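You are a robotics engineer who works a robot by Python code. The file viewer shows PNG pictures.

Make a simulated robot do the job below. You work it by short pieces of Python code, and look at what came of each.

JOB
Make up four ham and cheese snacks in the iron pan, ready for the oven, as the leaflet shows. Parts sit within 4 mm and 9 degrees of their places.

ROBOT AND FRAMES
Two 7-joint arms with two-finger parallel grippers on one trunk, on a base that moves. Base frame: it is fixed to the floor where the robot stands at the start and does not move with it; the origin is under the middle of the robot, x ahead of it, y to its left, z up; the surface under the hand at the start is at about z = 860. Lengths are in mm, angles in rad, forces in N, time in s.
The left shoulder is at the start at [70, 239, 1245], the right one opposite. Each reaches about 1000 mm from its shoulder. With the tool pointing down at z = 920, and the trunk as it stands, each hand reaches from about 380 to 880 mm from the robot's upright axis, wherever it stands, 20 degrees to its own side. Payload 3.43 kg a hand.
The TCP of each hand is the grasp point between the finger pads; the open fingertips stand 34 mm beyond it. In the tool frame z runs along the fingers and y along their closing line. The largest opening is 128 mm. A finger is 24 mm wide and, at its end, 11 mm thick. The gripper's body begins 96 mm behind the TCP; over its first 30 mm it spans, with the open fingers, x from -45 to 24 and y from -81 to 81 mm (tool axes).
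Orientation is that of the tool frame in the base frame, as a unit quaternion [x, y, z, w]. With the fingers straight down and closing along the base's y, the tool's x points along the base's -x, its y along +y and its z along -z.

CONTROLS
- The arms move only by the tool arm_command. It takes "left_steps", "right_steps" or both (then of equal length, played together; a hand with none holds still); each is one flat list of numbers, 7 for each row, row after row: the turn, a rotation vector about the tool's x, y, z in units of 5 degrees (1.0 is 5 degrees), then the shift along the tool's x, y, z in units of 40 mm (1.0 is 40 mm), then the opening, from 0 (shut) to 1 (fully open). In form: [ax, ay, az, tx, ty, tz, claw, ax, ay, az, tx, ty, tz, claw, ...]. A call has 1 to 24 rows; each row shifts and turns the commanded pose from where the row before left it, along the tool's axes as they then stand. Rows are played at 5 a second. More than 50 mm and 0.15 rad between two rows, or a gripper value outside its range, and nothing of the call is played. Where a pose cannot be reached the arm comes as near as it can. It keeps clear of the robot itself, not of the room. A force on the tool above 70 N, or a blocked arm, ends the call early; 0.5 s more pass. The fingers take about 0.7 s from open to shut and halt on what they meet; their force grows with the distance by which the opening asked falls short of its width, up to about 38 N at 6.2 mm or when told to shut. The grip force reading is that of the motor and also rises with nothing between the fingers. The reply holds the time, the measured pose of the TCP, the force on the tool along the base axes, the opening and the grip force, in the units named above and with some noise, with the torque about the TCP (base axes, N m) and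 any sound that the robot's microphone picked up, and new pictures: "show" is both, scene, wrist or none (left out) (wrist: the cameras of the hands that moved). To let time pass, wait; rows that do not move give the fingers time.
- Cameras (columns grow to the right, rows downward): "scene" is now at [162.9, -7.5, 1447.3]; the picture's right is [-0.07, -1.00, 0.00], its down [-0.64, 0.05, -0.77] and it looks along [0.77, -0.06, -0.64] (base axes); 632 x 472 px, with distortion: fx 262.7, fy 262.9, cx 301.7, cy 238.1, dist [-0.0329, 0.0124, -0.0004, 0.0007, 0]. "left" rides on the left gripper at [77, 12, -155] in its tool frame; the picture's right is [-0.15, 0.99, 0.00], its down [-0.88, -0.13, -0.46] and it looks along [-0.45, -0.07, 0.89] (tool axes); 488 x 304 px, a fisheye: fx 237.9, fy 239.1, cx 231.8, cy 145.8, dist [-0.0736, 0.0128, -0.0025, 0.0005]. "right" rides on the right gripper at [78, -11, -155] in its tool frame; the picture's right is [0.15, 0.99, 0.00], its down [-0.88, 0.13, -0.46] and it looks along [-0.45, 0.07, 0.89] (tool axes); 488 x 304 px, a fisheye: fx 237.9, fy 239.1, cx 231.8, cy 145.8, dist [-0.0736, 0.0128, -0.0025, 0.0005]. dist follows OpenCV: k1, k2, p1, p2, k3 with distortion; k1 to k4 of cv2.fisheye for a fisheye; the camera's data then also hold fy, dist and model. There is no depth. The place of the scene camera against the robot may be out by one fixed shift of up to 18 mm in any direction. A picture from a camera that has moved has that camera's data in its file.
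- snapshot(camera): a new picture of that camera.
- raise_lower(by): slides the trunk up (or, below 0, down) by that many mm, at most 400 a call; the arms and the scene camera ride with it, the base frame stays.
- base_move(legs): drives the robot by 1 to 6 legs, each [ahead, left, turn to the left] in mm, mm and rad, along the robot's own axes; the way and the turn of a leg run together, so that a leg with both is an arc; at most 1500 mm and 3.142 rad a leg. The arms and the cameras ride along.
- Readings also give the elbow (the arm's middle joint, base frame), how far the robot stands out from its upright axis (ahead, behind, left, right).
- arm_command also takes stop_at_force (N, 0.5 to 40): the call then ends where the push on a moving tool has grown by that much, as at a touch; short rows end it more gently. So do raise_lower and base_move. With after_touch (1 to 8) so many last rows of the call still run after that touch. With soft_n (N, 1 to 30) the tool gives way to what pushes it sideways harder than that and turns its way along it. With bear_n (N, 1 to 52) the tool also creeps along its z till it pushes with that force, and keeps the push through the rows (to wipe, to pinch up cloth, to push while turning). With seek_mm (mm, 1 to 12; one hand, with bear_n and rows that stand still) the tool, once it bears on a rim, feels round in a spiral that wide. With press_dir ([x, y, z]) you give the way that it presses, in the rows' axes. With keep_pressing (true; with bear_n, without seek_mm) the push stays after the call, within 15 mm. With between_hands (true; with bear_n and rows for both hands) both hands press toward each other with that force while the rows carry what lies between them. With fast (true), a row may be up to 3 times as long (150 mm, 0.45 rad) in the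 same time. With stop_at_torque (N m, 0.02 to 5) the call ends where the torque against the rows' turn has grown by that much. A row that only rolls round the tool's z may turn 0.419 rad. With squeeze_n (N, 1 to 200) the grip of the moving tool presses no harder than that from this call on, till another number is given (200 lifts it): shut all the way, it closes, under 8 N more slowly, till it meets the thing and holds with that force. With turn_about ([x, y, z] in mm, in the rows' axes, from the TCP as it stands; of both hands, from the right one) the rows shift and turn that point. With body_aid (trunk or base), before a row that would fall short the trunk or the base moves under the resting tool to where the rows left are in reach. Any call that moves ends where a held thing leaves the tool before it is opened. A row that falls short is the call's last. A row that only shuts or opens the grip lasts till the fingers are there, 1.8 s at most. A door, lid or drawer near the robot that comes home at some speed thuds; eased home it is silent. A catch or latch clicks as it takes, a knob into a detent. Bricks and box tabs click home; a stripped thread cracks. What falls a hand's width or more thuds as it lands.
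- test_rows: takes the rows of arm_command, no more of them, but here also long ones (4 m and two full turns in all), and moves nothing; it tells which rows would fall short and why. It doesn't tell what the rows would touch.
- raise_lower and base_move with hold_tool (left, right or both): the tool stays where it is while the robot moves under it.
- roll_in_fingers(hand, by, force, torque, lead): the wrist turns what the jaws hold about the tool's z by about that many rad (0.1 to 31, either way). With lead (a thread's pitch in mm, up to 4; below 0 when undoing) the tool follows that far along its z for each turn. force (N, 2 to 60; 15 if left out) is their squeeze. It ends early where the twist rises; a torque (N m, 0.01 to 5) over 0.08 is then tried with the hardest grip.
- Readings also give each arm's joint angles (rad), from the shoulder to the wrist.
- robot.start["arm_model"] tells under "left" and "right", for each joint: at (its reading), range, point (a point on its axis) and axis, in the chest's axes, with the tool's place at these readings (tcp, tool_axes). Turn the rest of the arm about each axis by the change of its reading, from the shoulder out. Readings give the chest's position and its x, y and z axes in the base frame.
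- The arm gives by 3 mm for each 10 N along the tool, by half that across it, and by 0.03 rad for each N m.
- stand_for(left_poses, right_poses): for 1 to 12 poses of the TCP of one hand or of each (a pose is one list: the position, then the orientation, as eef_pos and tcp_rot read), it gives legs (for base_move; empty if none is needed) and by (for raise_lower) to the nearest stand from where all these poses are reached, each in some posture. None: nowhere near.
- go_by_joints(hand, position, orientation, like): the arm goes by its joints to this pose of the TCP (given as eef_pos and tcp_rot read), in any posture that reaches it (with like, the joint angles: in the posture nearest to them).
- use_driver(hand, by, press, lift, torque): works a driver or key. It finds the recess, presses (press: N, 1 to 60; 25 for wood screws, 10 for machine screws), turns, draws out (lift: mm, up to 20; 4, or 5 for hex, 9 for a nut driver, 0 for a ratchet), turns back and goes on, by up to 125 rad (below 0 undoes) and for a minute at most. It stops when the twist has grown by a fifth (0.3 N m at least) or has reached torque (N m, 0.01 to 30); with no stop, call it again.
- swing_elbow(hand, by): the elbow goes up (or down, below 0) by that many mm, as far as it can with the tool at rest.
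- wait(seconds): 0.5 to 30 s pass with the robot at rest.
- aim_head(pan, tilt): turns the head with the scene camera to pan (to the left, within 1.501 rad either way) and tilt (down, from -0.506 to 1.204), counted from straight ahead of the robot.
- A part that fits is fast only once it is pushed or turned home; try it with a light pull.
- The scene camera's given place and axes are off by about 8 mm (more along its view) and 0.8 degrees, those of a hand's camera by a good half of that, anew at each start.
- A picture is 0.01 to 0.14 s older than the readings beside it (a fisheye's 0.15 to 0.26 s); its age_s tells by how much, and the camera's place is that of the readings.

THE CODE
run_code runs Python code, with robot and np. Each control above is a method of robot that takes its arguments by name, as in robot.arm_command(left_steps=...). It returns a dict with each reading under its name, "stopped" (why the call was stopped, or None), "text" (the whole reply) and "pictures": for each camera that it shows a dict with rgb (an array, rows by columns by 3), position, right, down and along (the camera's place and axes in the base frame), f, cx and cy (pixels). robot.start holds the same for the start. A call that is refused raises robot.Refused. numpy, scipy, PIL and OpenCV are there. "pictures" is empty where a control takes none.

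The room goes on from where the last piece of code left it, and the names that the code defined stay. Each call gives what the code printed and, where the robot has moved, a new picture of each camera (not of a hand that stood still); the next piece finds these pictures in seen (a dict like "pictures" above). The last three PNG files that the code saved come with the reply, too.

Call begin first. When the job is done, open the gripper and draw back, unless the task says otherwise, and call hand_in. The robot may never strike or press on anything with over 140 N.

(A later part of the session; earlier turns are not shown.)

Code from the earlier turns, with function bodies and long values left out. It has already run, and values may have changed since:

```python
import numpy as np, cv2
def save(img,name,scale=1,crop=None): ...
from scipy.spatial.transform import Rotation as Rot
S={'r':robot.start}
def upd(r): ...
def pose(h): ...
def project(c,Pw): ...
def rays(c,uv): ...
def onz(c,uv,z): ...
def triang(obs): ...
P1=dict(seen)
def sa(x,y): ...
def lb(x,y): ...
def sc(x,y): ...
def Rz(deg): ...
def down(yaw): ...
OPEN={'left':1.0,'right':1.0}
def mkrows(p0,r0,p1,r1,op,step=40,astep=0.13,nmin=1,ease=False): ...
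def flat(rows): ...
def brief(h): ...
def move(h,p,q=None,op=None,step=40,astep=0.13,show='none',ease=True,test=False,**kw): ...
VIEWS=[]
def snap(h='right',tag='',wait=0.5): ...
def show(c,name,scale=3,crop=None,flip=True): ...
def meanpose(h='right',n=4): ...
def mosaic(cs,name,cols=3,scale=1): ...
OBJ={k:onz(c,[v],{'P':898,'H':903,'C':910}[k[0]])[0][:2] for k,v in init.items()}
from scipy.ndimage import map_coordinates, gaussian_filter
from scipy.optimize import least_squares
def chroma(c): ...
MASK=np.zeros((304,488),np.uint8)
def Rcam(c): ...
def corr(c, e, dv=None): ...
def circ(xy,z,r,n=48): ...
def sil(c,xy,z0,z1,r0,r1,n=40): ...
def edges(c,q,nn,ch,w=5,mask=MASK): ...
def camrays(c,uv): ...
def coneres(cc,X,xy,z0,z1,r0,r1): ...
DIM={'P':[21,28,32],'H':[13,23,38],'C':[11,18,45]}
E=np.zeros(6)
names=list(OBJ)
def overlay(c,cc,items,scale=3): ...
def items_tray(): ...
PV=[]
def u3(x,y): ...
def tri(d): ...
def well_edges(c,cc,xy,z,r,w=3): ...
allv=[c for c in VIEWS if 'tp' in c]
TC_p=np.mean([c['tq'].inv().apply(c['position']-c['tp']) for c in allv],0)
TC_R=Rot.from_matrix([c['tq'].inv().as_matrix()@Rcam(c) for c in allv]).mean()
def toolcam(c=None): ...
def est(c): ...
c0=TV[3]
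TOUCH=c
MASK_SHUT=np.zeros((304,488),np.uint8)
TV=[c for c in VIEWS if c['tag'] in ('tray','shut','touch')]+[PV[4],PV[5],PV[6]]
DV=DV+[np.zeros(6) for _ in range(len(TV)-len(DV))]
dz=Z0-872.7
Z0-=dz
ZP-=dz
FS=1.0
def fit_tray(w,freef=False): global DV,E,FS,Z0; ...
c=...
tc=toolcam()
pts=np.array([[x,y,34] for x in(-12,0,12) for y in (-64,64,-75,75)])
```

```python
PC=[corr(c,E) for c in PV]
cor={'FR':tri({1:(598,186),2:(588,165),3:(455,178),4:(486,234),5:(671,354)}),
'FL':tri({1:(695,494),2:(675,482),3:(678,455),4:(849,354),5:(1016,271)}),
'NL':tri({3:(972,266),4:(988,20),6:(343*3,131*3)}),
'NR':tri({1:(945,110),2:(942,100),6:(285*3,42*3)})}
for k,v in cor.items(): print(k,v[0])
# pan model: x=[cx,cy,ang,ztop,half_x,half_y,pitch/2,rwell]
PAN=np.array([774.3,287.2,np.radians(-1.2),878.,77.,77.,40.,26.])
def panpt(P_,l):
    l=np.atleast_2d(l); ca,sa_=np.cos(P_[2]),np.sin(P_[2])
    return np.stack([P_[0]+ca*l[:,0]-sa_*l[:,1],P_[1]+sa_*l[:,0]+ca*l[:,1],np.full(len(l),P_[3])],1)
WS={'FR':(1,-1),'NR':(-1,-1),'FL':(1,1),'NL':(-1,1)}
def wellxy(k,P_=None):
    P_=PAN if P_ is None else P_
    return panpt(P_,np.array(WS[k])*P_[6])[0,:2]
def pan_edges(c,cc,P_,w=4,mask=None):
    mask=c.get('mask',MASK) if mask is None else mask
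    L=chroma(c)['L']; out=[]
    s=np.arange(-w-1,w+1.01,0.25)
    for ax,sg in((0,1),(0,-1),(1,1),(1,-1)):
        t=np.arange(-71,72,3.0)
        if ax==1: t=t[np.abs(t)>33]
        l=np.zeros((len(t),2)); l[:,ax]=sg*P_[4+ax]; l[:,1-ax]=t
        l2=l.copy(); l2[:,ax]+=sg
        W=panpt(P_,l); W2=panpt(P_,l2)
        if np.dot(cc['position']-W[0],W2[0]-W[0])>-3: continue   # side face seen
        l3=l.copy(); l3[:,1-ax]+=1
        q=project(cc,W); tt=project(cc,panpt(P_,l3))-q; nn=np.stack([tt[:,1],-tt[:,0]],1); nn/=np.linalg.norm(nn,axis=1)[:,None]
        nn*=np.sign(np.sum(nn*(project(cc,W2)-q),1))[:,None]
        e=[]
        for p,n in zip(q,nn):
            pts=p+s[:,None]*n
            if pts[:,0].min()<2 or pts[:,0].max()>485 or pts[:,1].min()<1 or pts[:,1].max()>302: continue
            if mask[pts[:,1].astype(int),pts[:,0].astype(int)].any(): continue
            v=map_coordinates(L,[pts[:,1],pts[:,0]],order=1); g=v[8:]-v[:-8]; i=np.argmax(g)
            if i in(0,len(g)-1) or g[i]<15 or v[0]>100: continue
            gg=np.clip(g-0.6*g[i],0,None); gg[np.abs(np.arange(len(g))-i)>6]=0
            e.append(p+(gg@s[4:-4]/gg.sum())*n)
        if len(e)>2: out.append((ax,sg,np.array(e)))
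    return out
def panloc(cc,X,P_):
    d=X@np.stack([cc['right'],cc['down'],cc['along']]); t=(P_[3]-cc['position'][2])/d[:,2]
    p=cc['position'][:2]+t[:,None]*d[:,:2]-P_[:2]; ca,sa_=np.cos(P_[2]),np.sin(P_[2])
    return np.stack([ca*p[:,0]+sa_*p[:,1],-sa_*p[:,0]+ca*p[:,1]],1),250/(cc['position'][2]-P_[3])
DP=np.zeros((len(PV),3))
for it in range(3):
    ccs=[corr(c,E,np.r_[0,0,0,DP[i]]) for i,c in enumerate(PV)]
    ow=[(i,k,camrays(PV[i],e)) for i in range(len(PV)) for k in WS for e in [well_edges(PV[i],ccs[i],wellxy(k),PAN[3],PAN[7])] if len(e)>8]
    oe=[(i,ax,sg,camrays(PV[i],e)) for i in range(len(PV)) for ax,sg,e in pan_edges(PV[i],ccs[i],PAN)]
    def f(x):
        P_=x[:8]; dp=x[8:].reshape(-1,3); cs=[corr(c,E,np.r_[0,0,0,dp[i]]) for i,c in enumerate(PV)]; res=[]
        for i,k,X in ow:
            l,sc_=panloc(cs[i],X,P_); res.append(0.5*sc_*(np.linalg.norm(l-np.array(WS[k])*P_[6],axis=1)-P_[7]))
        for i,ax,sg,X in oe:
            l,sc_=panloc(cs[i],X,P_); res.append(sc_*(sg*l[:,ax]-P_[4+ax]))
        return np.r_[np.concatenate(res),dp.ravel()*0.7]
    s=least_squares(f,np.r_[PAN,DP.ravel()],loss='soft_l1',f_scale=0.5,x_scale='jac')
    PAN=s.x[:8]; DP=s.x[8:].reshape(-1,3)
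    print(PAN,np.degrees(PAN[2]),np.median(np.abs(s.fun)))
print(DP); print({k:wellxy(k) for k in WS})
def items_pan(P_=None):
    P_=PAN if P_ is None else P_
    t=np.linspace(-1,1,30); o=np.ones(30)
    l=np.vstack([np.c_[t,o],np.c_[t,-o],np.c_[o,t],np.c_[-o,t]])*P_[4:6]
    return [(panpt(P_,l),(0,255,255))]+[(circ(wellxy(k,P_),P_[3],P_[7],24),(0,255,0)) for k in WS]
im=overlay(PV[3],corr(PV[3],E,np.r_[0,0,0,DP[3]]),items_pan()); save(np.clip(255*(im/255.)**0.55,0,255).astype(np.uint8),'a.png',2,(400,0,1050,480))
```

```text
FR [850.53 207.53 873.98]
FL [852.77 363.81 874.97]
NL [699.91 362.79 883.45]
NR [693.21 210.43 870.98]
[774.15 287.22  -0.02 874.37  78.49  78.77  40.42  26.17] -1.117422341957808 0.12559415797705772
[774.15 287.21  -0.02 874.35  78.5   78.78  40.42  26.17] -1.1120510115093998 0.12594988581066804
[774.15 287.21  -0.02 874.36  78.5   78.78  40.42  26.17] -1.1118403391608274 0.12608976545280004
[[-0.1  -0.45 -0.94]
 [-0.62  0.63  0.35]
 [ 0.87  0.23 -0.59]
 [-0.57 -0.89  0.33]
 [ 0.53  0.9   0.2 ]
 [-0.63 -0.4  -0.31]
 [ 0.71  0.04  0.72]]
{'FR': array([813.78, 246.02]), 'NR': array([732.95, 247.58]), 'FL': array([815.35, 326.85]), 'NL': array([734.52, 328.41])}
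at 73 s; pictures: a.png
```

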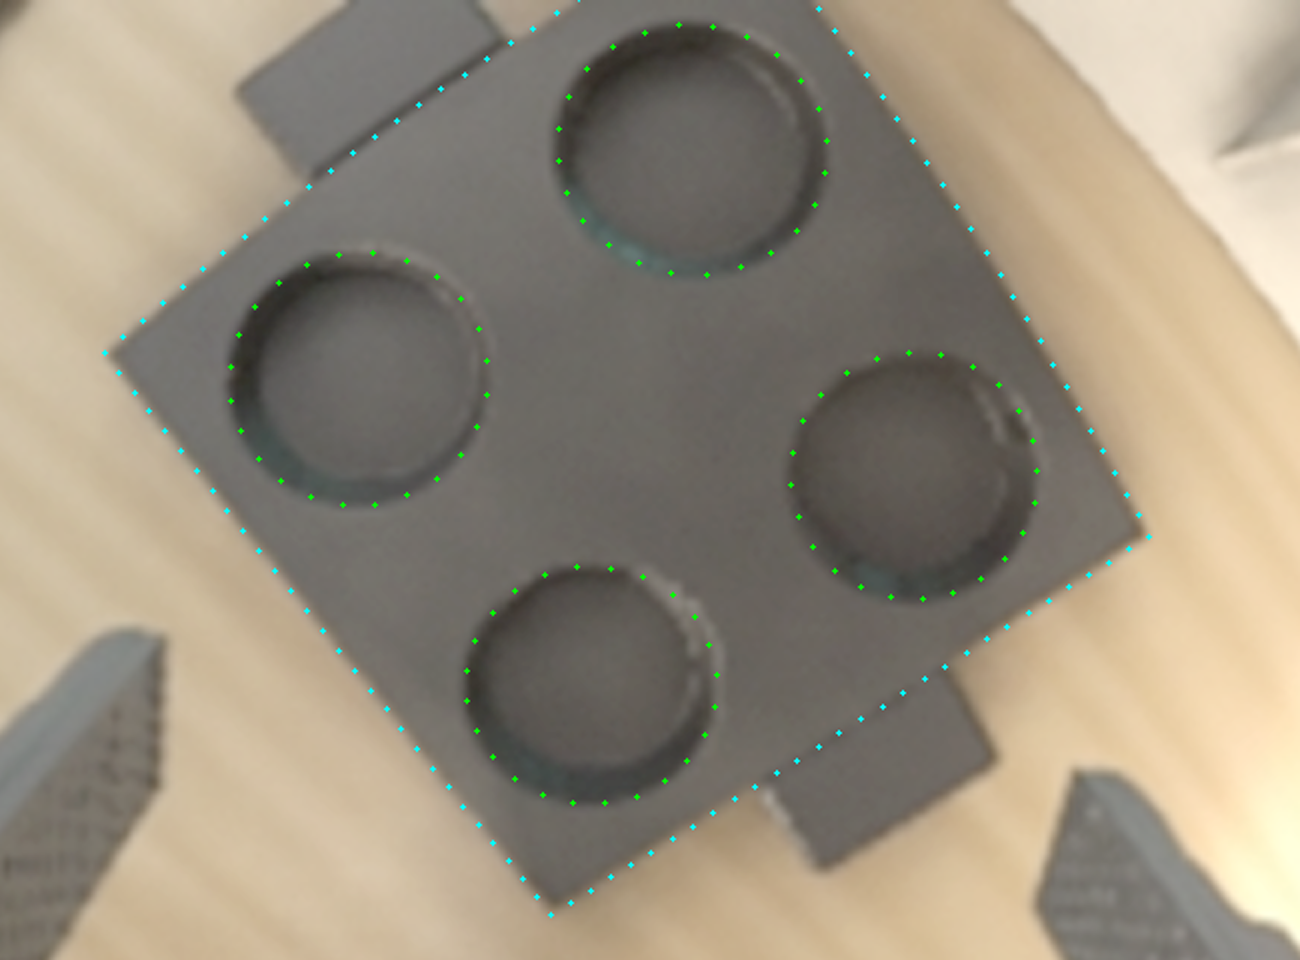

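```python
print('leaflet TR',triang([(P1['scene'],sa(1241,260)),(seen['scene'],(272.5,246))]))
H='right'
def finger_mask(op_mm,dil=2):
    tc=toolcam(); m=np.zeros((304,488),np.uint8); h=op_mm/2
    for s in(-1,1):
        for (z0,z1,t0,t1,w) in((8,35,13,11,12.5),(-96,10,22,18,14)):
            pts=[[x,s*(h+t),z] for x in(-w,w) for z,tt in((z0,t0),((z0+z1)/2,(t0+t1)/2),(z1,t1)) for t in(0,tt)]
            uv=project(tc,pts); cv2.fillConvexPoly(m,cv2.convexHull(np.round(uv).astype(np.int32)),1)
    cv2.fillPoly(m,[np.array([(0,200),(50,200),(70,188),(150,207),(240,221),(336,224),(398,218),(488,216),(488,304),(0,304)])],1)
    return cv2.dilate(m,np.ones((2*dil+1,2*dil+1),np.uint8))
def look(tag='',wait=0.5):
    c=snap(H,tag,wait); c['mask']=finger_mask(S['r']['right_opening'],1)
    p,q=est(c); c['p'],c['q']=p,q
    d=dict(c); d['position']=p+q.apply(TC_p); d['right'],d['down'],d['along']=(q*TC_R).as_matrix().T
    c['cc']=corr(d,E)
    return c
def fit_obj(c,typ,xy,z0,ws=(5,3,3)):
    cc=c['cc']; r0,r1,h=DIM[typ]; xy=np.array(xy,float)
    for w in ws:
        q,nn=sil(cc,xy,z0,z0+h,r0,r1,n=72)
        e=edges(c,q,nn,'R' if typ=='H' else 'Y',w,c['mask'])
        X=camrays(c,e)
        s=least_squares(lambda x:coneres(cc,X,x,z0,z0+h,r0,r1),xy,loss='soft_l1',f_scale=0.5); xy=s.x
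    return xy,len(e),float(np.median(np.abs(s.fun)))
def rel(c,p,q,op=None,step=40,**kw):
    # move from the pose found with picture c
    if op is None: op=OPEN[H]
    OPEN[H]=op
    rows=mkrows(c['p'],c['q'],p,q,op,step,0.13,ease=True)
    r=upd(robot.arm_command(right_steps=flat(rows),show='none',**kw))
    if r['stopped']: print('STOPPED',r['stopped'])
    return r
def conepts(xy,z0,typ,n=24):
    r0,r1,h=DIM[typ]; return [(circ(xy,z0,r0,n),(0,0,255)),(circ(xy,z0+h,r1,n),(0,255,0))]
def zoom(c,items,name,box=(150,20,330,200),scale=5):
    im=overlay(c,c['cc'],items,scale)[box[1]*scale:box[3]*scale,box[0]*scale:box[2]*scale]
    if name: save(im,name)
    return im
def hover(k,yaw,above=15):
    typ=k[0]; r0,r1,h=DIM[typ]; op=(2*r1+18)/128
    p,_=pose(H)
    if p[2]<975: move(H,(p[0],p[1],985))
    move(H,(*OBJ[k],990),down(yaw),op=op)
    zt=Z0+h+34+above
    move(H,(*OBJ[k],zt),down(yaw))
    for i in range(3):
        c=look(k); xy,n,m=fit_obj(c,typ,OBJ[k],Z0)
        err=xy-c['p'][:2]; print(k,'at',xy,n,round(m,2),'tool',c['p'],'err',err,'tilt',c['q'].apply([0,0,1])[:2]*1000)
        if np.linalg.norm(err)<1.5: break
        rel(c,(*xy,zt),down(yaw))
    return c,xy
c,xy=hover('P1',30); brief(H)
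im=zoom(c,conepts(xy,Z0,'P'),None)
m=cv2.resize(c['mask'],None,fx=5,fy=5,interpolation=cv2.INTER_NEAREST)[100:1000,750:1650]
im[(m>0)]=(im[m>0]*0.8+[40,0,0]).astype(np.uint8); save(im,'a.png')
```

```text
leaflet TR (array([ 617.56,  207.41, 1133.03]), [array([0.3, 0.1]), array([-0.4,  0. ])])
P1 at [757.72 -21.11] 72 0.23 tool [757.29 -20.62 951.34] err [ 0.43 -0.49] tilt [ 0.73 -1.59]
right p [757.5 -20.5 951.5] yaw 29.8 z [0.001, -0.002, -1.0] F [0.2, -0.3, 0.4] open 71.4 gf 0.0 elb [664.6, -337.1, 1273.8] stop None t 76.0
at 76 s; pictures: scene, right, a.png
```

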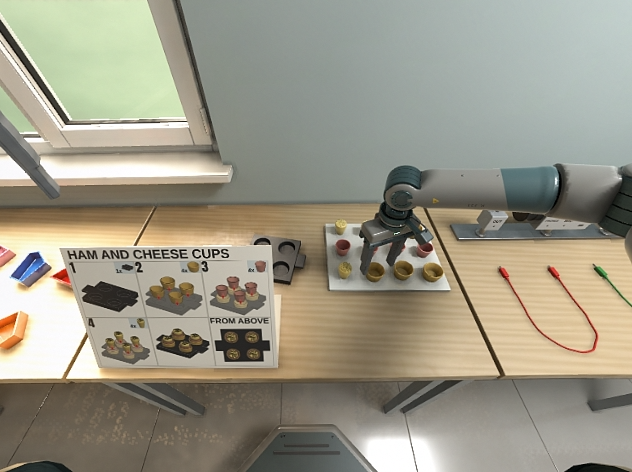

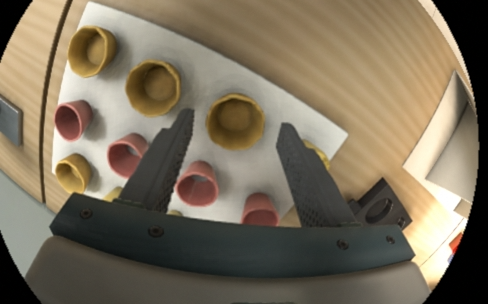

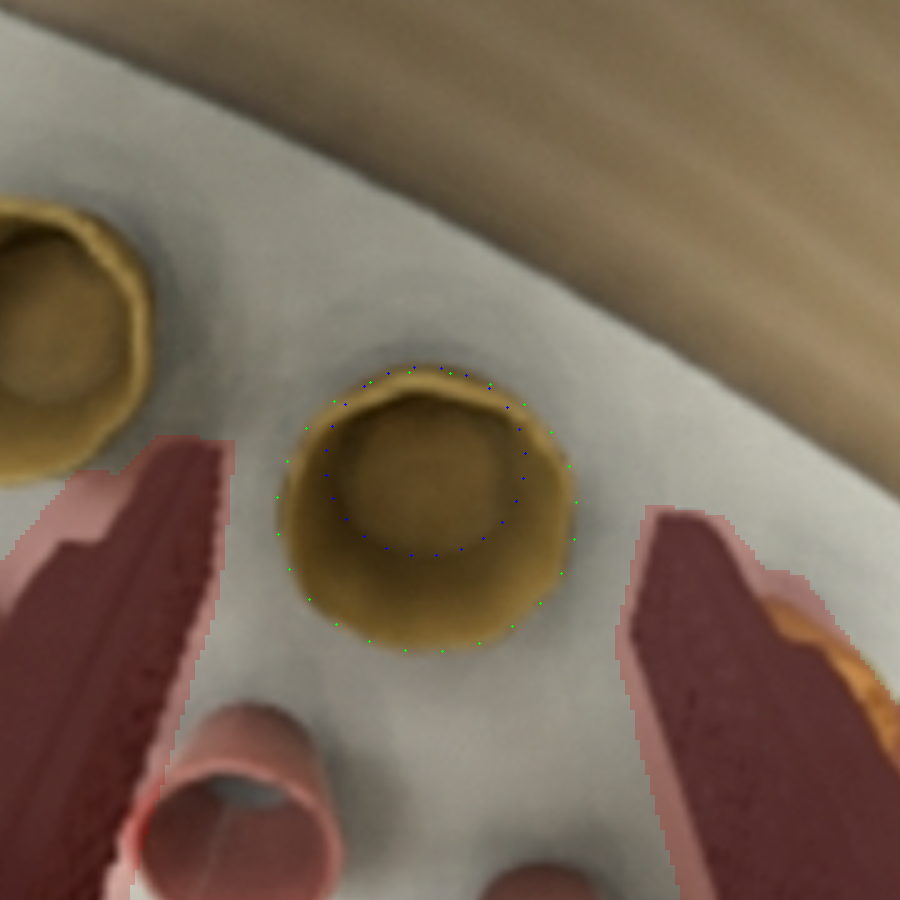

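```python
HELD={}
def grasp(k,c,xy,yaw,depth,sq=4):
    typ=k[0]; r0,r1,h=DIM[typ]; zt=Z0+h+34-depth
    rel(c,(*xy,zt),down(yaw),step=10)
    for i in range(3):
        c=look(k); xy,n,m=fit_obj(c,typ,xy,Z0); err=np.r_[xy,zt]-c['p']
        print(' low',xy,n,round(m,2),'err',err)
        if np.linalg.norm(err[:2])<1.0 and abs(err[2])<1.5: break
        if i<2: rel(c,(*xy,zt),down(yaw))
    HELD.clear(); HELD.update(k=k,typ=typ,zb=c['p'][2]-Z0)
    OPEN[H]=0.0
    r=upd(robot.arm_command(right_steps=[0,0,0,0,0,0,0]*8,squeeze_n=sq,show='none')); brief(H)
    return c
c=grasp('P1',c,xy,30,11)
c=look('grip'); im1=zoom(c,conepts(xy,Z0,'P'),None); brief(H)
r=upd(robot.arm_command(right_steps=flat([[0,0,0,0,0,-d/40,0] for d in (2,4,8,12,14,12,6)]),show='none')); brief(H); print(r['text'][-300:])
c=look('held'); im2=zoom(c,[],None); save(np.hstack([im1,im2]),'a.png')
```

```text
low [757.67 -21.95] 72 0.28 err [-0.48 -0.62  0.24]
right p [757.6 -21.2 927. ] yaw 30.3 z [0.002, 0.001, -1.0] F [0.1, 0.1, 3.0] open 46.6 gf 1.4 elb [667.2, -335.1, 1263.5] stop None t 80.9
right p [757.6 -21.2 927. ] yaw 30.3 z [0.002, 0.001, -1.0] F [0.3, -0.5, 1.1] open 46.8 gf 2.8 elb [667.2, -335.1, 1263.5] stop None t 81.4
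right p [757.5 -22.2 984.1] yaw 30.3 z [-0.001, 0.002, -1.0] F [-0.2, 0.2, -1.7] open 46.6 gf 2.6 elb [665.7, -342.4, 1291.7] stop None t 83.3
.236, -0.698]
trunk travel left (down, up): [-805.0, 135.0]
robot x, y, heading: [169.2, 66.6, 0.171]
stands out: [612.0, 299.0, 717.0, 567.0]
chest position: [174.6, 72.1, 1324.5]
chest axes: [[0.9844, 0.1758, -0.0034], [-0.1758, 0.9844, -0.0008], [0.0032, 0.0014, 1.0]]
head pan, tilt: [0.0, 0.848]
at 84 s; pictures: scene, right, a.png
```

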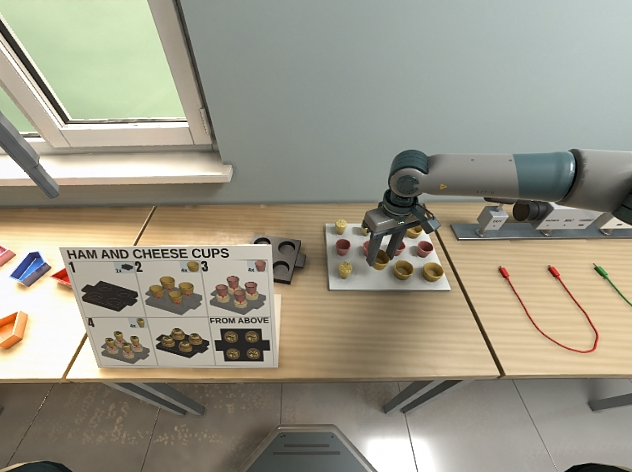

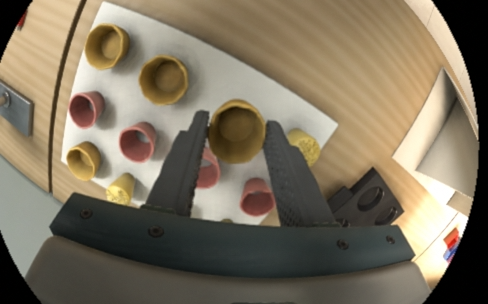

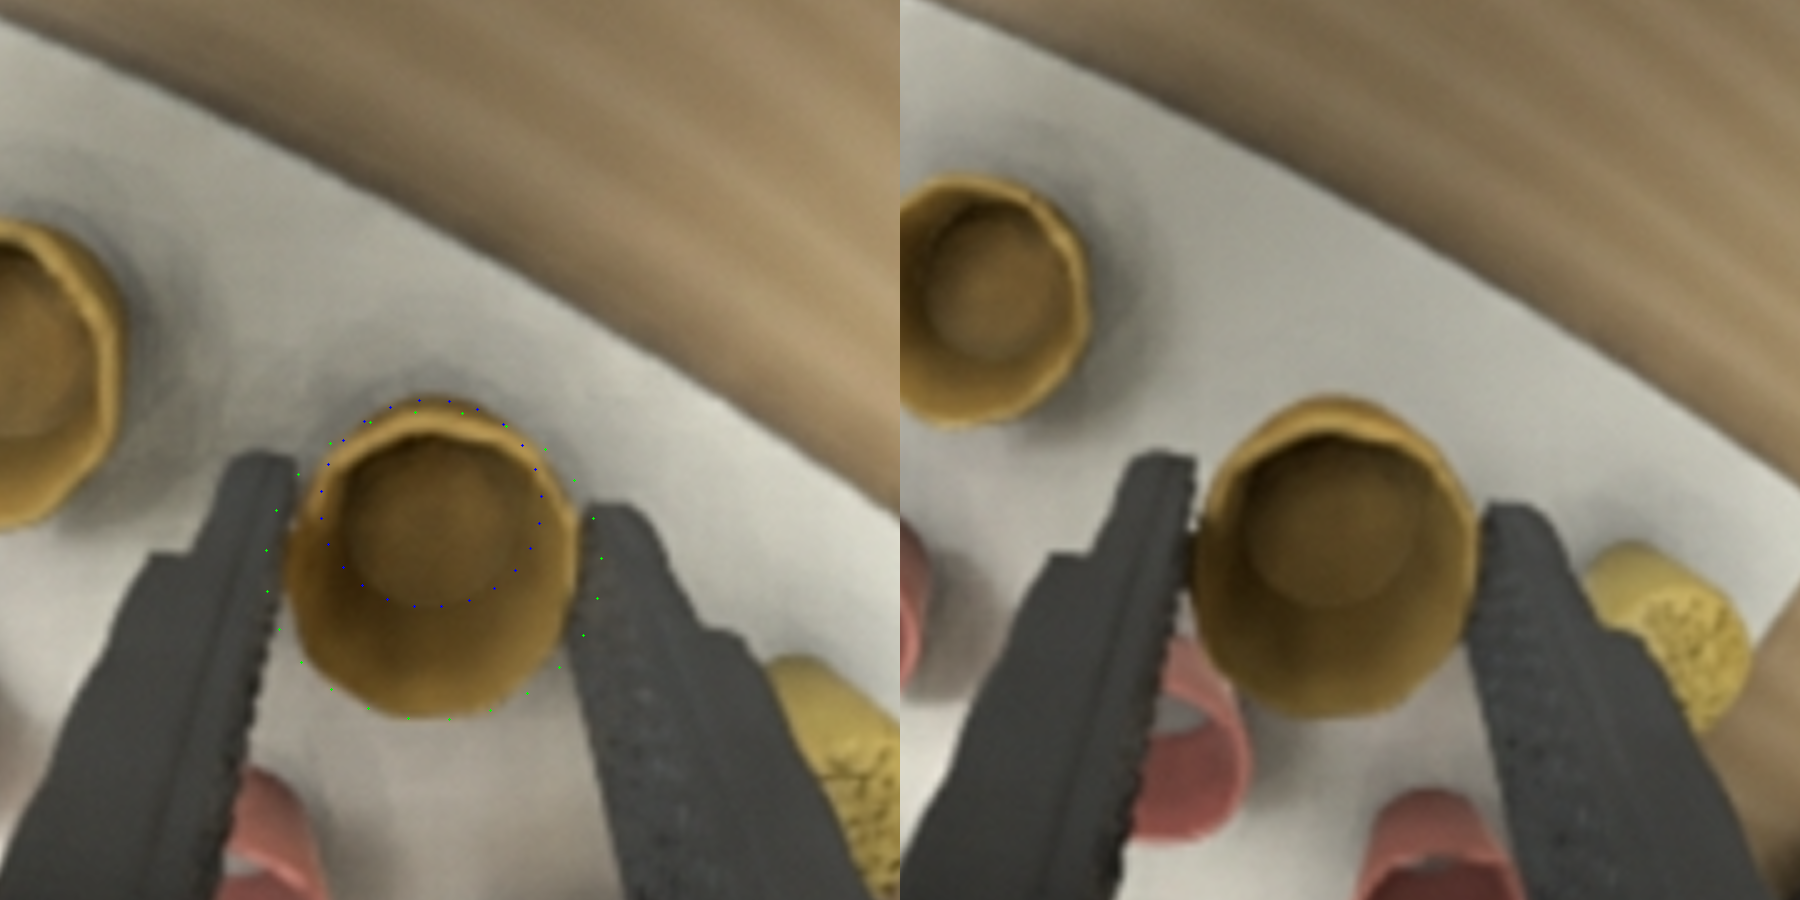

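```python
STACK={k:[] for k in WS}   # (typ, xy, z0)
def mask_cone(m,cc,xy,z0,typ,dil=3):
    r0,r1,h=DIM[typ]; uv=project(cc,np.vstack([circ(xy,z0,r0+dil),circ(xy,z0+h,r1+dil)]))
    cv2.fillConvexPoly(m,cv2.convexHull(np.round(uv).astype(np.int32)),1)
def full_mask(c,held=True,skip=None):
    m=c['mask'].copy()
    if held and HELD:
        b=c['p']+c['q'].apply([0,0,HELD['zb']]); mask_cone(m,c['cc'],b[:2],b[2],HELD['typ'])
    for k,st in STACK.items():
        if k==skip: continue
        for typ,xy,z0 in st: mask_cone(m,c['cc'],xy,z0,typ)
    return m
def fit_pan(c,held=True):
    global MASK
    cc=c['cc']; m=full_mask(c,held); P_=PAN.copy(); M0=MASK; MASK=m
    try:
      for w in (5,3):
        ow=[(k,camrays(c,e)) for k in WS if not STACK[k] for e in [well_edges(c,cc,wellxy(k,P_),P_[3],P_[7],w)] if len(e)>8]
        oe=[(ax,sg,camrays(c,e)) for ax,sg,e in pan_edges(c,cc,P_,w,m)]
        def f(x):
            Q=P_.copy(); Q[:4]=x; res=[]
            for k,X in ow:
                l,sc_=panloc(cc,X,Q); res.append(0.4*sc_*(np.linalg.norm(l-np.array(WS[k])*Q[6],axis=1)-Q[7]))
            for ax,sg,X in oe:
                l,sc_=panloc(cc,X,Q); res.append(sc_*(sg*l[:,ax]-Q[4+ax]))
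            return np.r_[np.concatenate(res),(x[:2]-PAN[:2])*0.3,(x[2]-PAN[2])/0.01,(x[3]-PAN[3])*1.5]
        s=least_squares(f,P_[:4],loss='soft_l1',f_scale=0.5,x_scale='jac'); P_[:4]=s.x
    finally: MASK=M0
    print('  pan d',P_[:2]-PAN[:2],'ang %.2f dz %.1f'%(np.degrees(P_[2]-PAN[2]),P_[3]-PAN[3]),[(k,len(X)) for k,X in ow],[(a,b,len(X)) for a,b,X in oe],'med %.2f'%np.median(np.abs(s.fun)))
    return P_
def carry(k,zb,yaw=45):
    xy=wellxy(k); p,_=pose(H); zc=max(1000,p[2])
    move(H,(p[0],p[1],zc),step=25) if p[2]<980 else None
    move(H,(*xy,1000),down(yaw),step=35)
    move(H,(*xy,zb+HELD['zb']),down(yaw),step=20); brief(H)
carry('FL',PAN[3]+10)
c=look('over'); P_=fit_pan(c); print('tool',c['p'],'well',wellxy('FL',P_), c['q'].apply([0,0,1]))
b=c['p']+c['q'].apply([0,0,HELD['zb']])
save(overlay(c,c['cc'],items_pan(P_)+conepts(b[:2],b[2],'P')),'a.png')
```

```text
right p [815.3 327.4 936.2] yaw 45.2 z [0.0, 0.0, -1.0] F [-0.5, 1.0, -0.7] open 46.7 gf 2.5 elb [661.8, 30.8, 1245.4] stop None t 88.3
  pan d [-0.17 -0.25] ang 0.13 dz 0.2 [('FR', 48), ('NR', 22), ('FL', 13), ('NL', 47)] [(0, 1, 27), (0, -1, 28), (1, 1, 13), (1, -1, 13)] med 0.14
tool [814.46 327.83 935.56] well [815.09 326.69] [ 0. -0. -1.]
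at 89 s; pictures: scene, right, a.png
```

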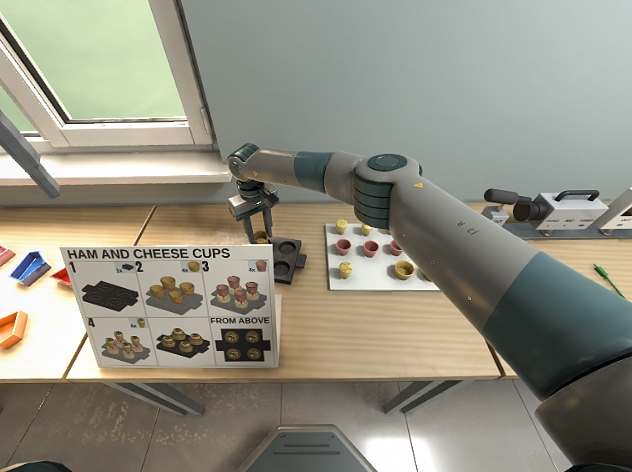

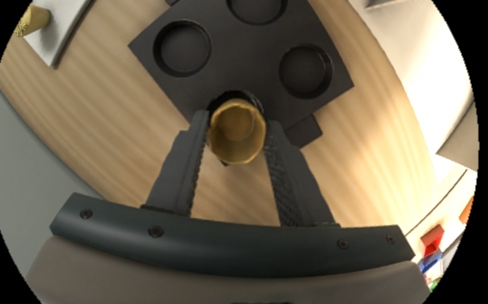

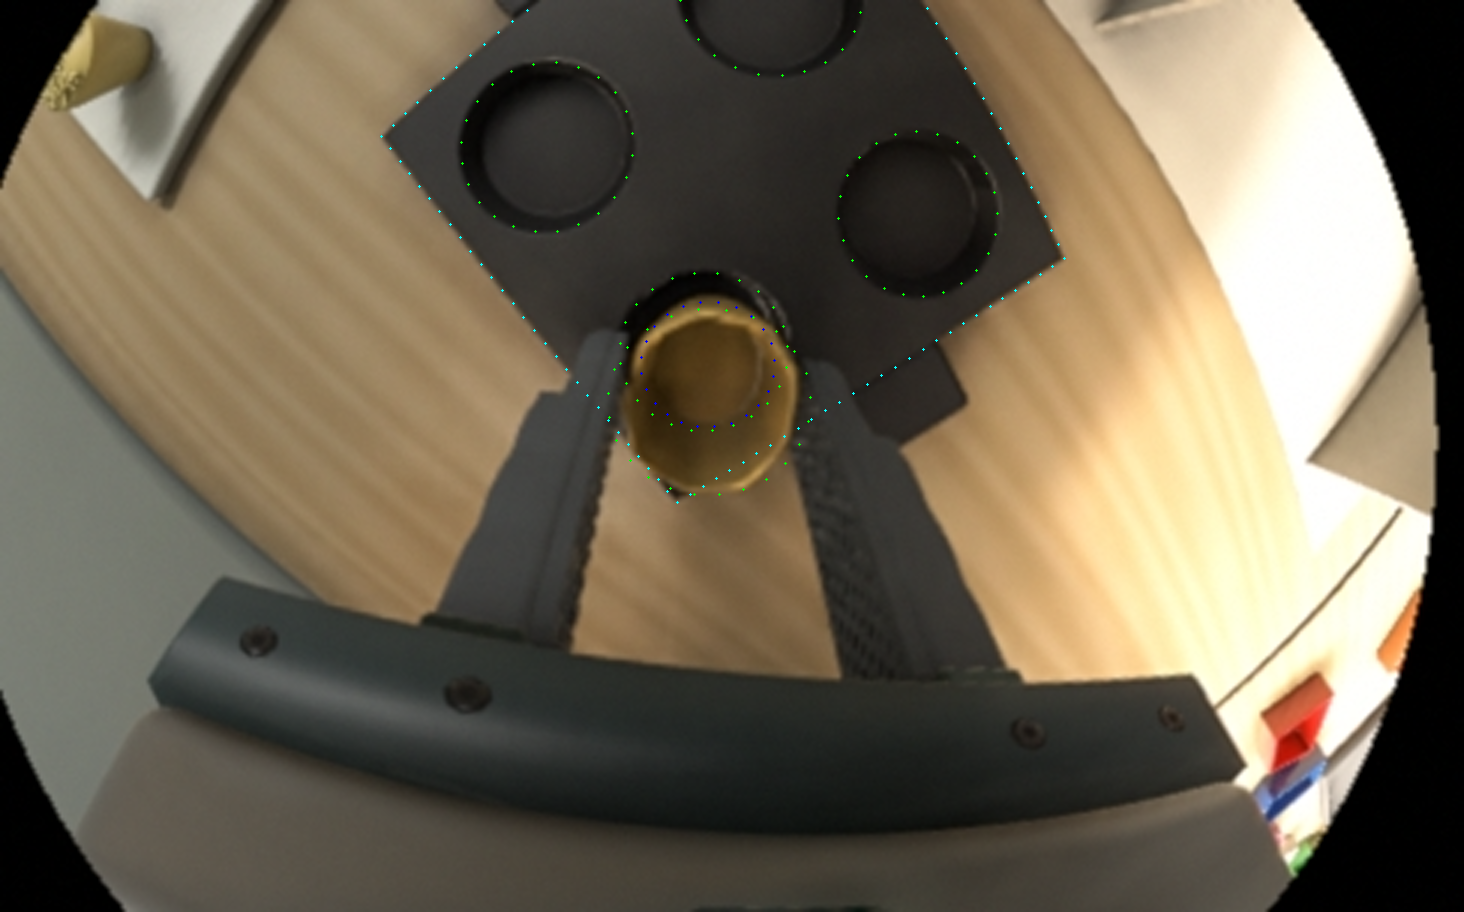

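```python
w=wellxy('FL',P_)
rel(c,(*w,PAN[3]-2+HELD['zb']),down(45),step=5)
c=look('in'); P_=fit_pan(c); w=wellxy('FL',P_); print('tool',c['p'],'well',w); im1=zoom(c,[],None)
r=rel(c,(*w,861.5+HELD['zb']),down(45),step=1.0,stop_at_force=2.0); brief(H)
c=look('set'); P_=fit_pan(c); print('tool',c['p'],'well',wellxy('FL',P_),'bottom',c['p'][2]-HELD['zb']); brief(H)
im2=zoom(c,[],None); save(np.hstack([im1,im2]),'a.png')
```

```text
pan d [0.39 0.91] ang 0.23 dz 0.3 [('FR', 48), ('NR', 22), ('NL', 48)] [(0, 1, 26), (0, -1, 28), (1, 1, 13), (1, -1, 13)] med 0.13
tool [816.03 327.53 924.7 ] well [815.58 327.92]
STOPPED stopped in row 9 (right hand): the force on the tool changed by as much as was asked; the commanded pose now lies on the row's line, as far along as the tool got
right p [815.2 326.  920.6] yaw 45.2 z [0.0, 0.0, -1.0] F [-0.1, -0.4, 1.4] open 46.9 gf 2.5 elb [658.8, 30.2, 1237.2] stop stopped in row 9 (right hand): the force on the tool changed by as much as was asked; the commanded pose now lies on the row's line, as far along as the tool got t 93.5
  pan d [-0.39 -0.16] ang 0.13 dz 1.0 [('FR', 48), ('NR', 21), ('NL', 48)] [(0, 1, 27), (0, -1, 28), (1, 1, 13), (1, -1, 13)] med 0.12
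tool [814.57 326.36 920.11] well [814.86 326.79] bottom 867.7827258700528
right p [815.2 326.  920.6] yaw 45.2 z [0.0, 0.0, -1.0] F [0.6, 0.3, 0.8] open 46.9 gf 3.1 elb [658.8, 30.2, 1237.2] stop None t 94.0
at 94 s; pictures: scene, right, a.png
```

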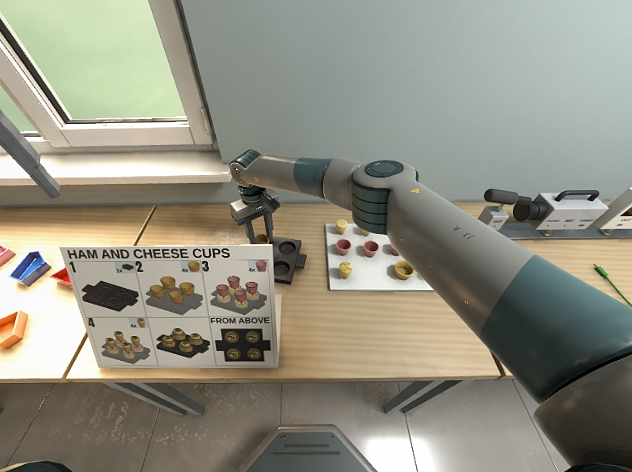

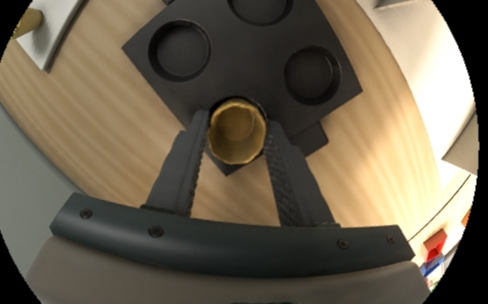

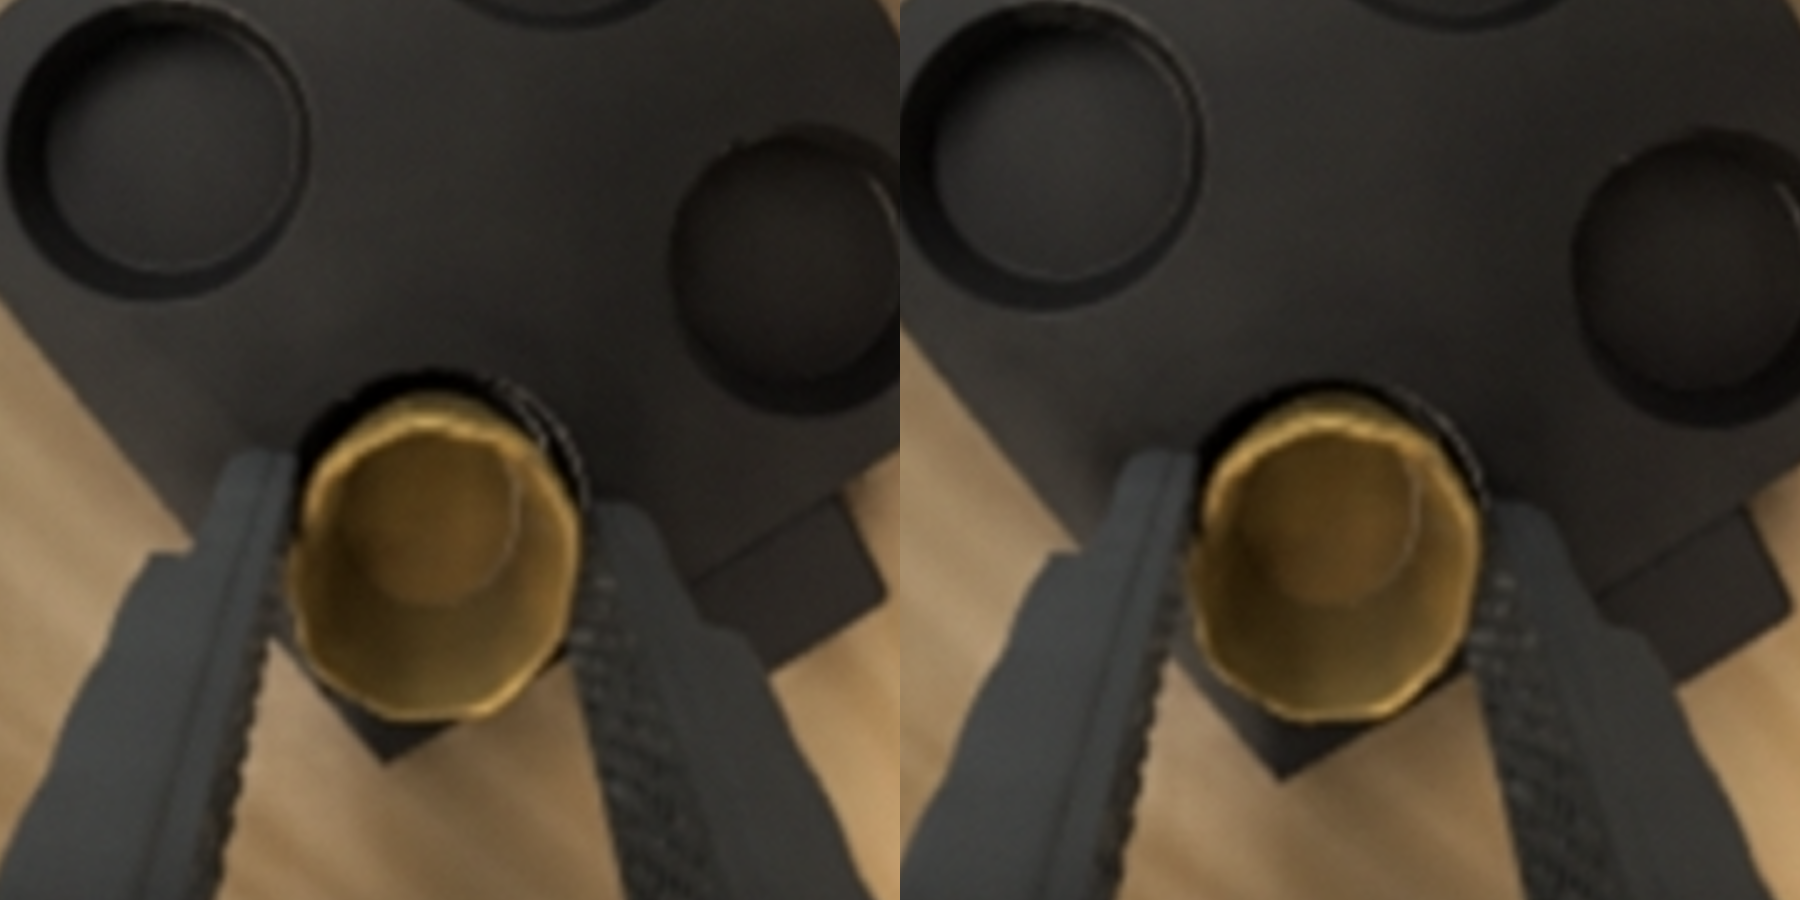

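```python
ZF=867.0
def release(opmm,up=45):
    op=opmm/128; OPEN[H]=op
    rows=[[0,0,0,0,0,0,op]]*4
    upd(robot.arm_command(right_steps=flat(rows),show='none')); brief(H)
    ds=[2,4,8]; 
    while sum(ds)<up-8: ds.append(min(14,up-sum(ds)))
    upd(robot.arm_command(right_steps=flat([[0,0,0,0,0,-d/40,op] for d in ds]),show='none'))
    HELD.clear()
release(68,40)
STACK['FL'].append(('P',wellxy('FL'),ZF))
c=look('placed'); P_=fit_pan(c,False); xy,n,m=fit_obj(c,'P',wellxy('FL',P_),ZF); print('cup-well',xy-wellxy('FL',P_),n,m)
zoom(c,conepts(xy,ZF,'P')+items_pan(P_),'a.png')
```

```text
right p [814.5 324.8 918.8] yaw 45.2 z [-0.002, -0.001, -1.0] F [1.4, 0.1, 0.2] open 67.9 gf 0.0 elb [659.3, 27.8, 1235.9] stop None t 95.2
  pan d [-1.35  0.11] ang 0.10 dz 0.1 [('FR', 48), ('NR', 26), ('NL', 48)] [(0, 1, 28), (0, -1, 30), (1, 1, 14), (1, -1, 13)] med 0.11
cup-well [-0.31 -0.73] 63 0.7293761073762681
at 97 s; pictures: scene, right, a.png
```

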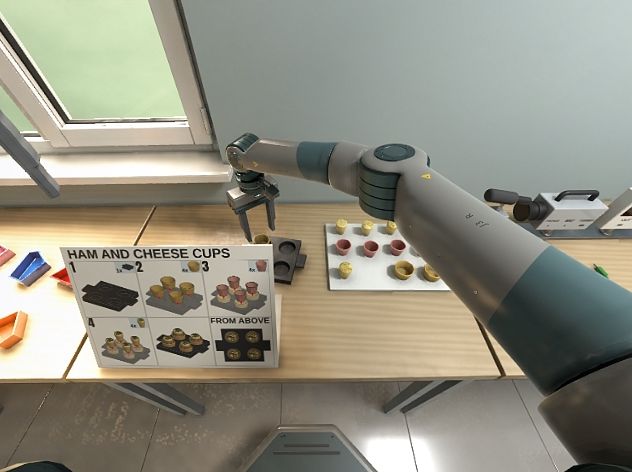

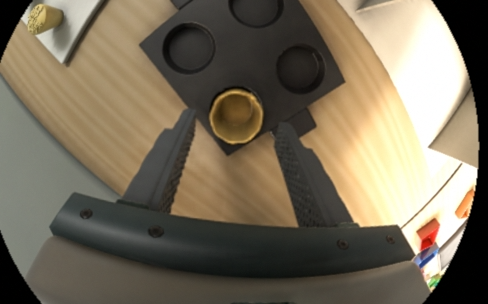

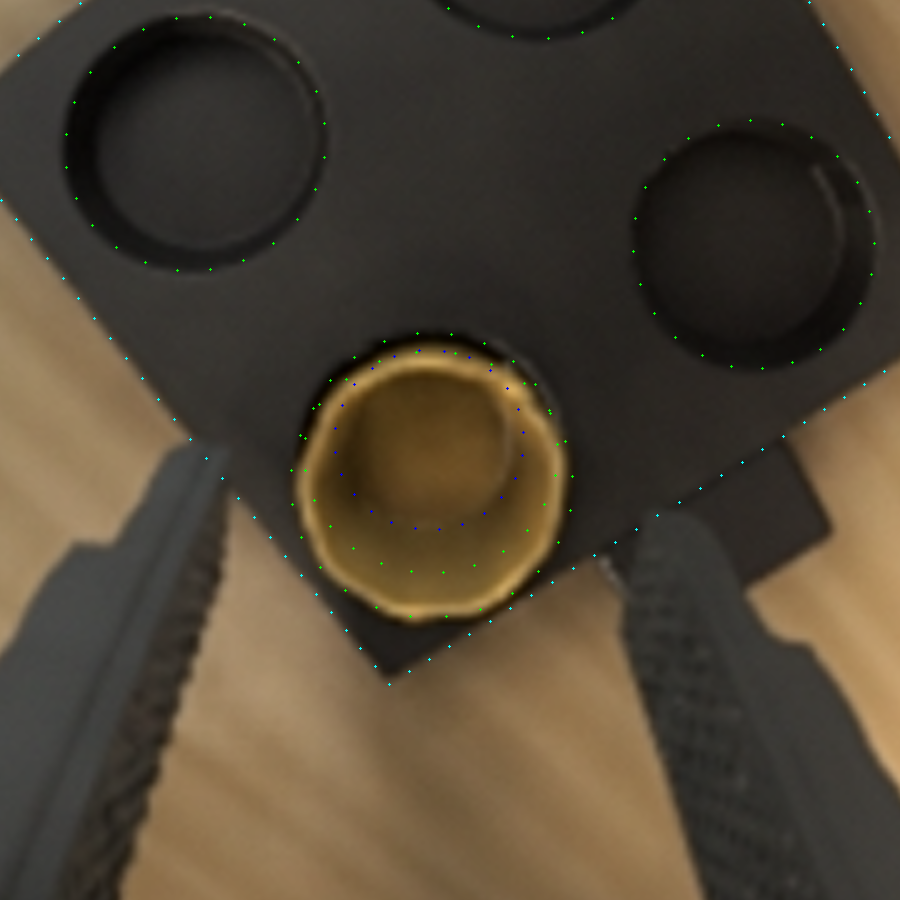

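```python
def rimshape(c,typ,xy,z0):
    cc=c['cc']; r0,r1,h=DIM[typ]
    q,nn=sil(cc,xy,z0,z0+h,r0,r1,n=72)
    e=edges(c,q,nn,'R' if typ=='H' else 'Y',4,c['mask'])
    d=coneres(cc,camrays(c,e),xy,z0,z0+h,r0,r1)
    w=onz(cc,e,z0+h)[:,:2]-xy; a=np.arctan2(w[:,1],w[:,0])
    A=np.c_[np.ones_like(a),np.cos(a),np.sin(a),np.cos(2*a),np.sin(2*a)]
    k=np.linalg.lstsq(A,d,rcond=None)[0]
    print('  dr %.2f shift'%k[0],k[1:3],'oval %.2f long axis %.0f'%(np.hypot(k[3],k[4]),np.degrees(np.arctan2(k[4],k[3]))/2),len(e))
rimshape(c,'P',xy,ZF)
ims=[]
for i in range(2):
    c=look('placed',4.0); xy,n,m=fit_obj(c,'P',xy,ZF); rimshape(c,'P',xy,ZF); ims.append(zoom(c,conepts(xy,ZF,'P'),None,(190,70,280,160),8))
c0=[v for v in VIEWS if v['tag']=='P1'][0]; xy0,_,_=fit_obj(c0,'P',OBJ['P1'],Z0); rimshape(c0,'P',xy0,Z0)
save(np.hstack([zoom(c0,conepts(xy0,Z0,'P'),None,(190,70,280,160),8),ims[-1]]),'a.png')
```

```text
dr -0.44 shift [0.04 0.03] oval 0.94 long axis 52 63
  dr -0.40 shift [0.11 0.05] oval 1.00 long axis 53 64
  dr -0.39 shift [ 0.15 -0.01] oval 0.99 long axis 53 63
  dr -0.08 shift [0.02 0.01] oval 0.26 long axis 44 72
at 105 s; pictures: scene, a.png
```

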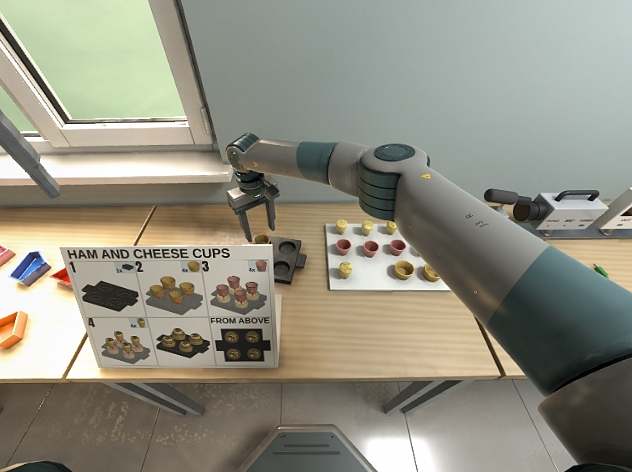

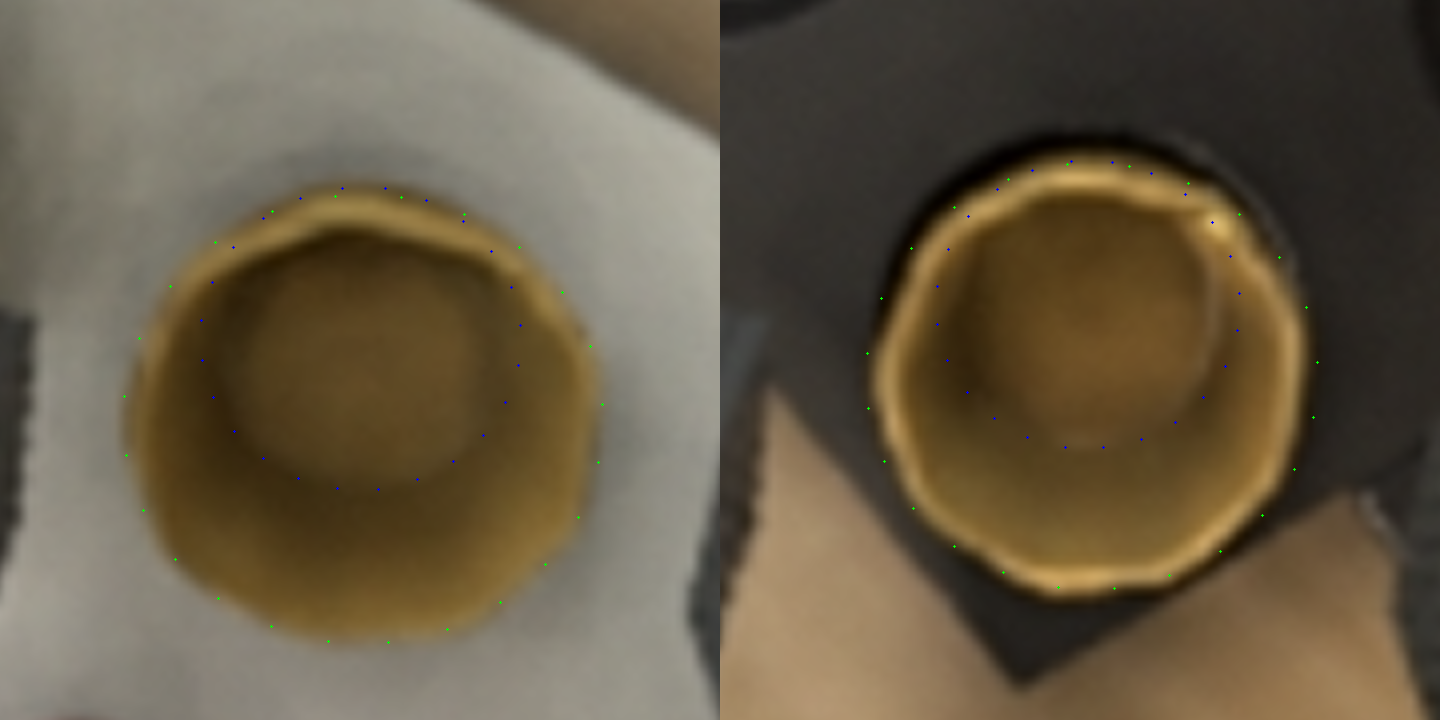

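```python
def grasp(k,c,xy,yaw,depth,opmm,sq=2.5):
    typ=k[0]; r0,r1,h=DIM[typ]; zt=Z0+h+34-depth
    rel(c,(*xy,zt),down(yaw),step=10)
    for i in range(3):
        c=look(k); xy,n,m=fit_obj(c,typ,xy,Z0); err=np.r_[xy,zt]-c['p']
        print(' low',xy,n,round(m,2),'err',err)
        if np.linalg.norm(err[:2])<1.0 and abs(err[2])<1.5: break
        if i<2: rel(c,(*xy,zt),down(yaw))
    HELD.clear(); HELD.update(k=k,typ=typ,zb=c['p'][2]-Z0,off=c['q'].inv().apply(np.r_[err[:2],0]),pre=c,xy=xy)
    op=opmm/128; OPEN[H]=op
    o1=(opmm+8)/128; o2=(opmm+4)/128
    r=upd(robot.arm_command(right_steps=flat([[0]*6+[o] for o in (o1,o1,o2,o2,op,op,op,op)]),squeeze_n=sq,show='none')); brief(H)
    return c
def lift(ds):
    r=upd(robot.arm_command(right_steps=flat([[0,0,0,0,0,-d/40,OPEN[H]] for d in ds]),show='none'))
    if r['stopped']: print('STOPPED',r['stopped'])
BOX=(190,70,290,170)
def heldview(c): 
    b=c['p']+c['q'].apply([0,0,HELD['zb']]); return zoom(c,conepts(b[:2],b[2],HELD['typ']),None,BOX,6)
c,xy=hover('P2',25)
c=grasp('P2',c,xy,25,12,49.5)
c=look('grip'); im1=heldview(c); brief(H)
lift([1,2,3,2]); c=look('held',1.0); im2=heldview(c); brief(H)
save(np.hstack([im1,im2]),'a.png')
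```

```text
P2 at [ 777.48 -100.46] 72 0.25 tool [ 777.17 -100.34  952.61] err [ 0.31 -0.12] tilt [ 2.06 -3.44]
 low [ 777.12 -100.98] 72 0.26 err [-0.2  -1.1   1.05]
 low [ 777.2  -101.31] 72 0.27 err [-0.11 -0.53  0.06]
right p [ 777.3 -100.8  924.6] yaw 25.0 z [0.001, 0.004, -1.0] F [-0.6, 0.1, -0.2] open 49.7 gf 1.8 elb [630.9, -392.1, 1265.4] stop stopped in row 8 (right hand): the held thing left the tool; the commanded pose is now the measured one t 117.8
right p [ 777.3 -100.7  924.7] yaw 25.0 z [0.001, 0.004, -1.0] F [0.5, 0.2, -0.6] open 49.8 gf 1.3 elb [630.9, -392.1, 1265.4] stop None t 118.3
right p [777.3 -99.9 932.5] yaw 25.0 z [0.001, 0.004, -1.0] F [-0.4, 0.4, 0.1] open 49.7 gf 1.1 elb [634.5, -393.8, 1267.3] stop None t 120.4
at 120 s; pictures: scene, right, a.png
```

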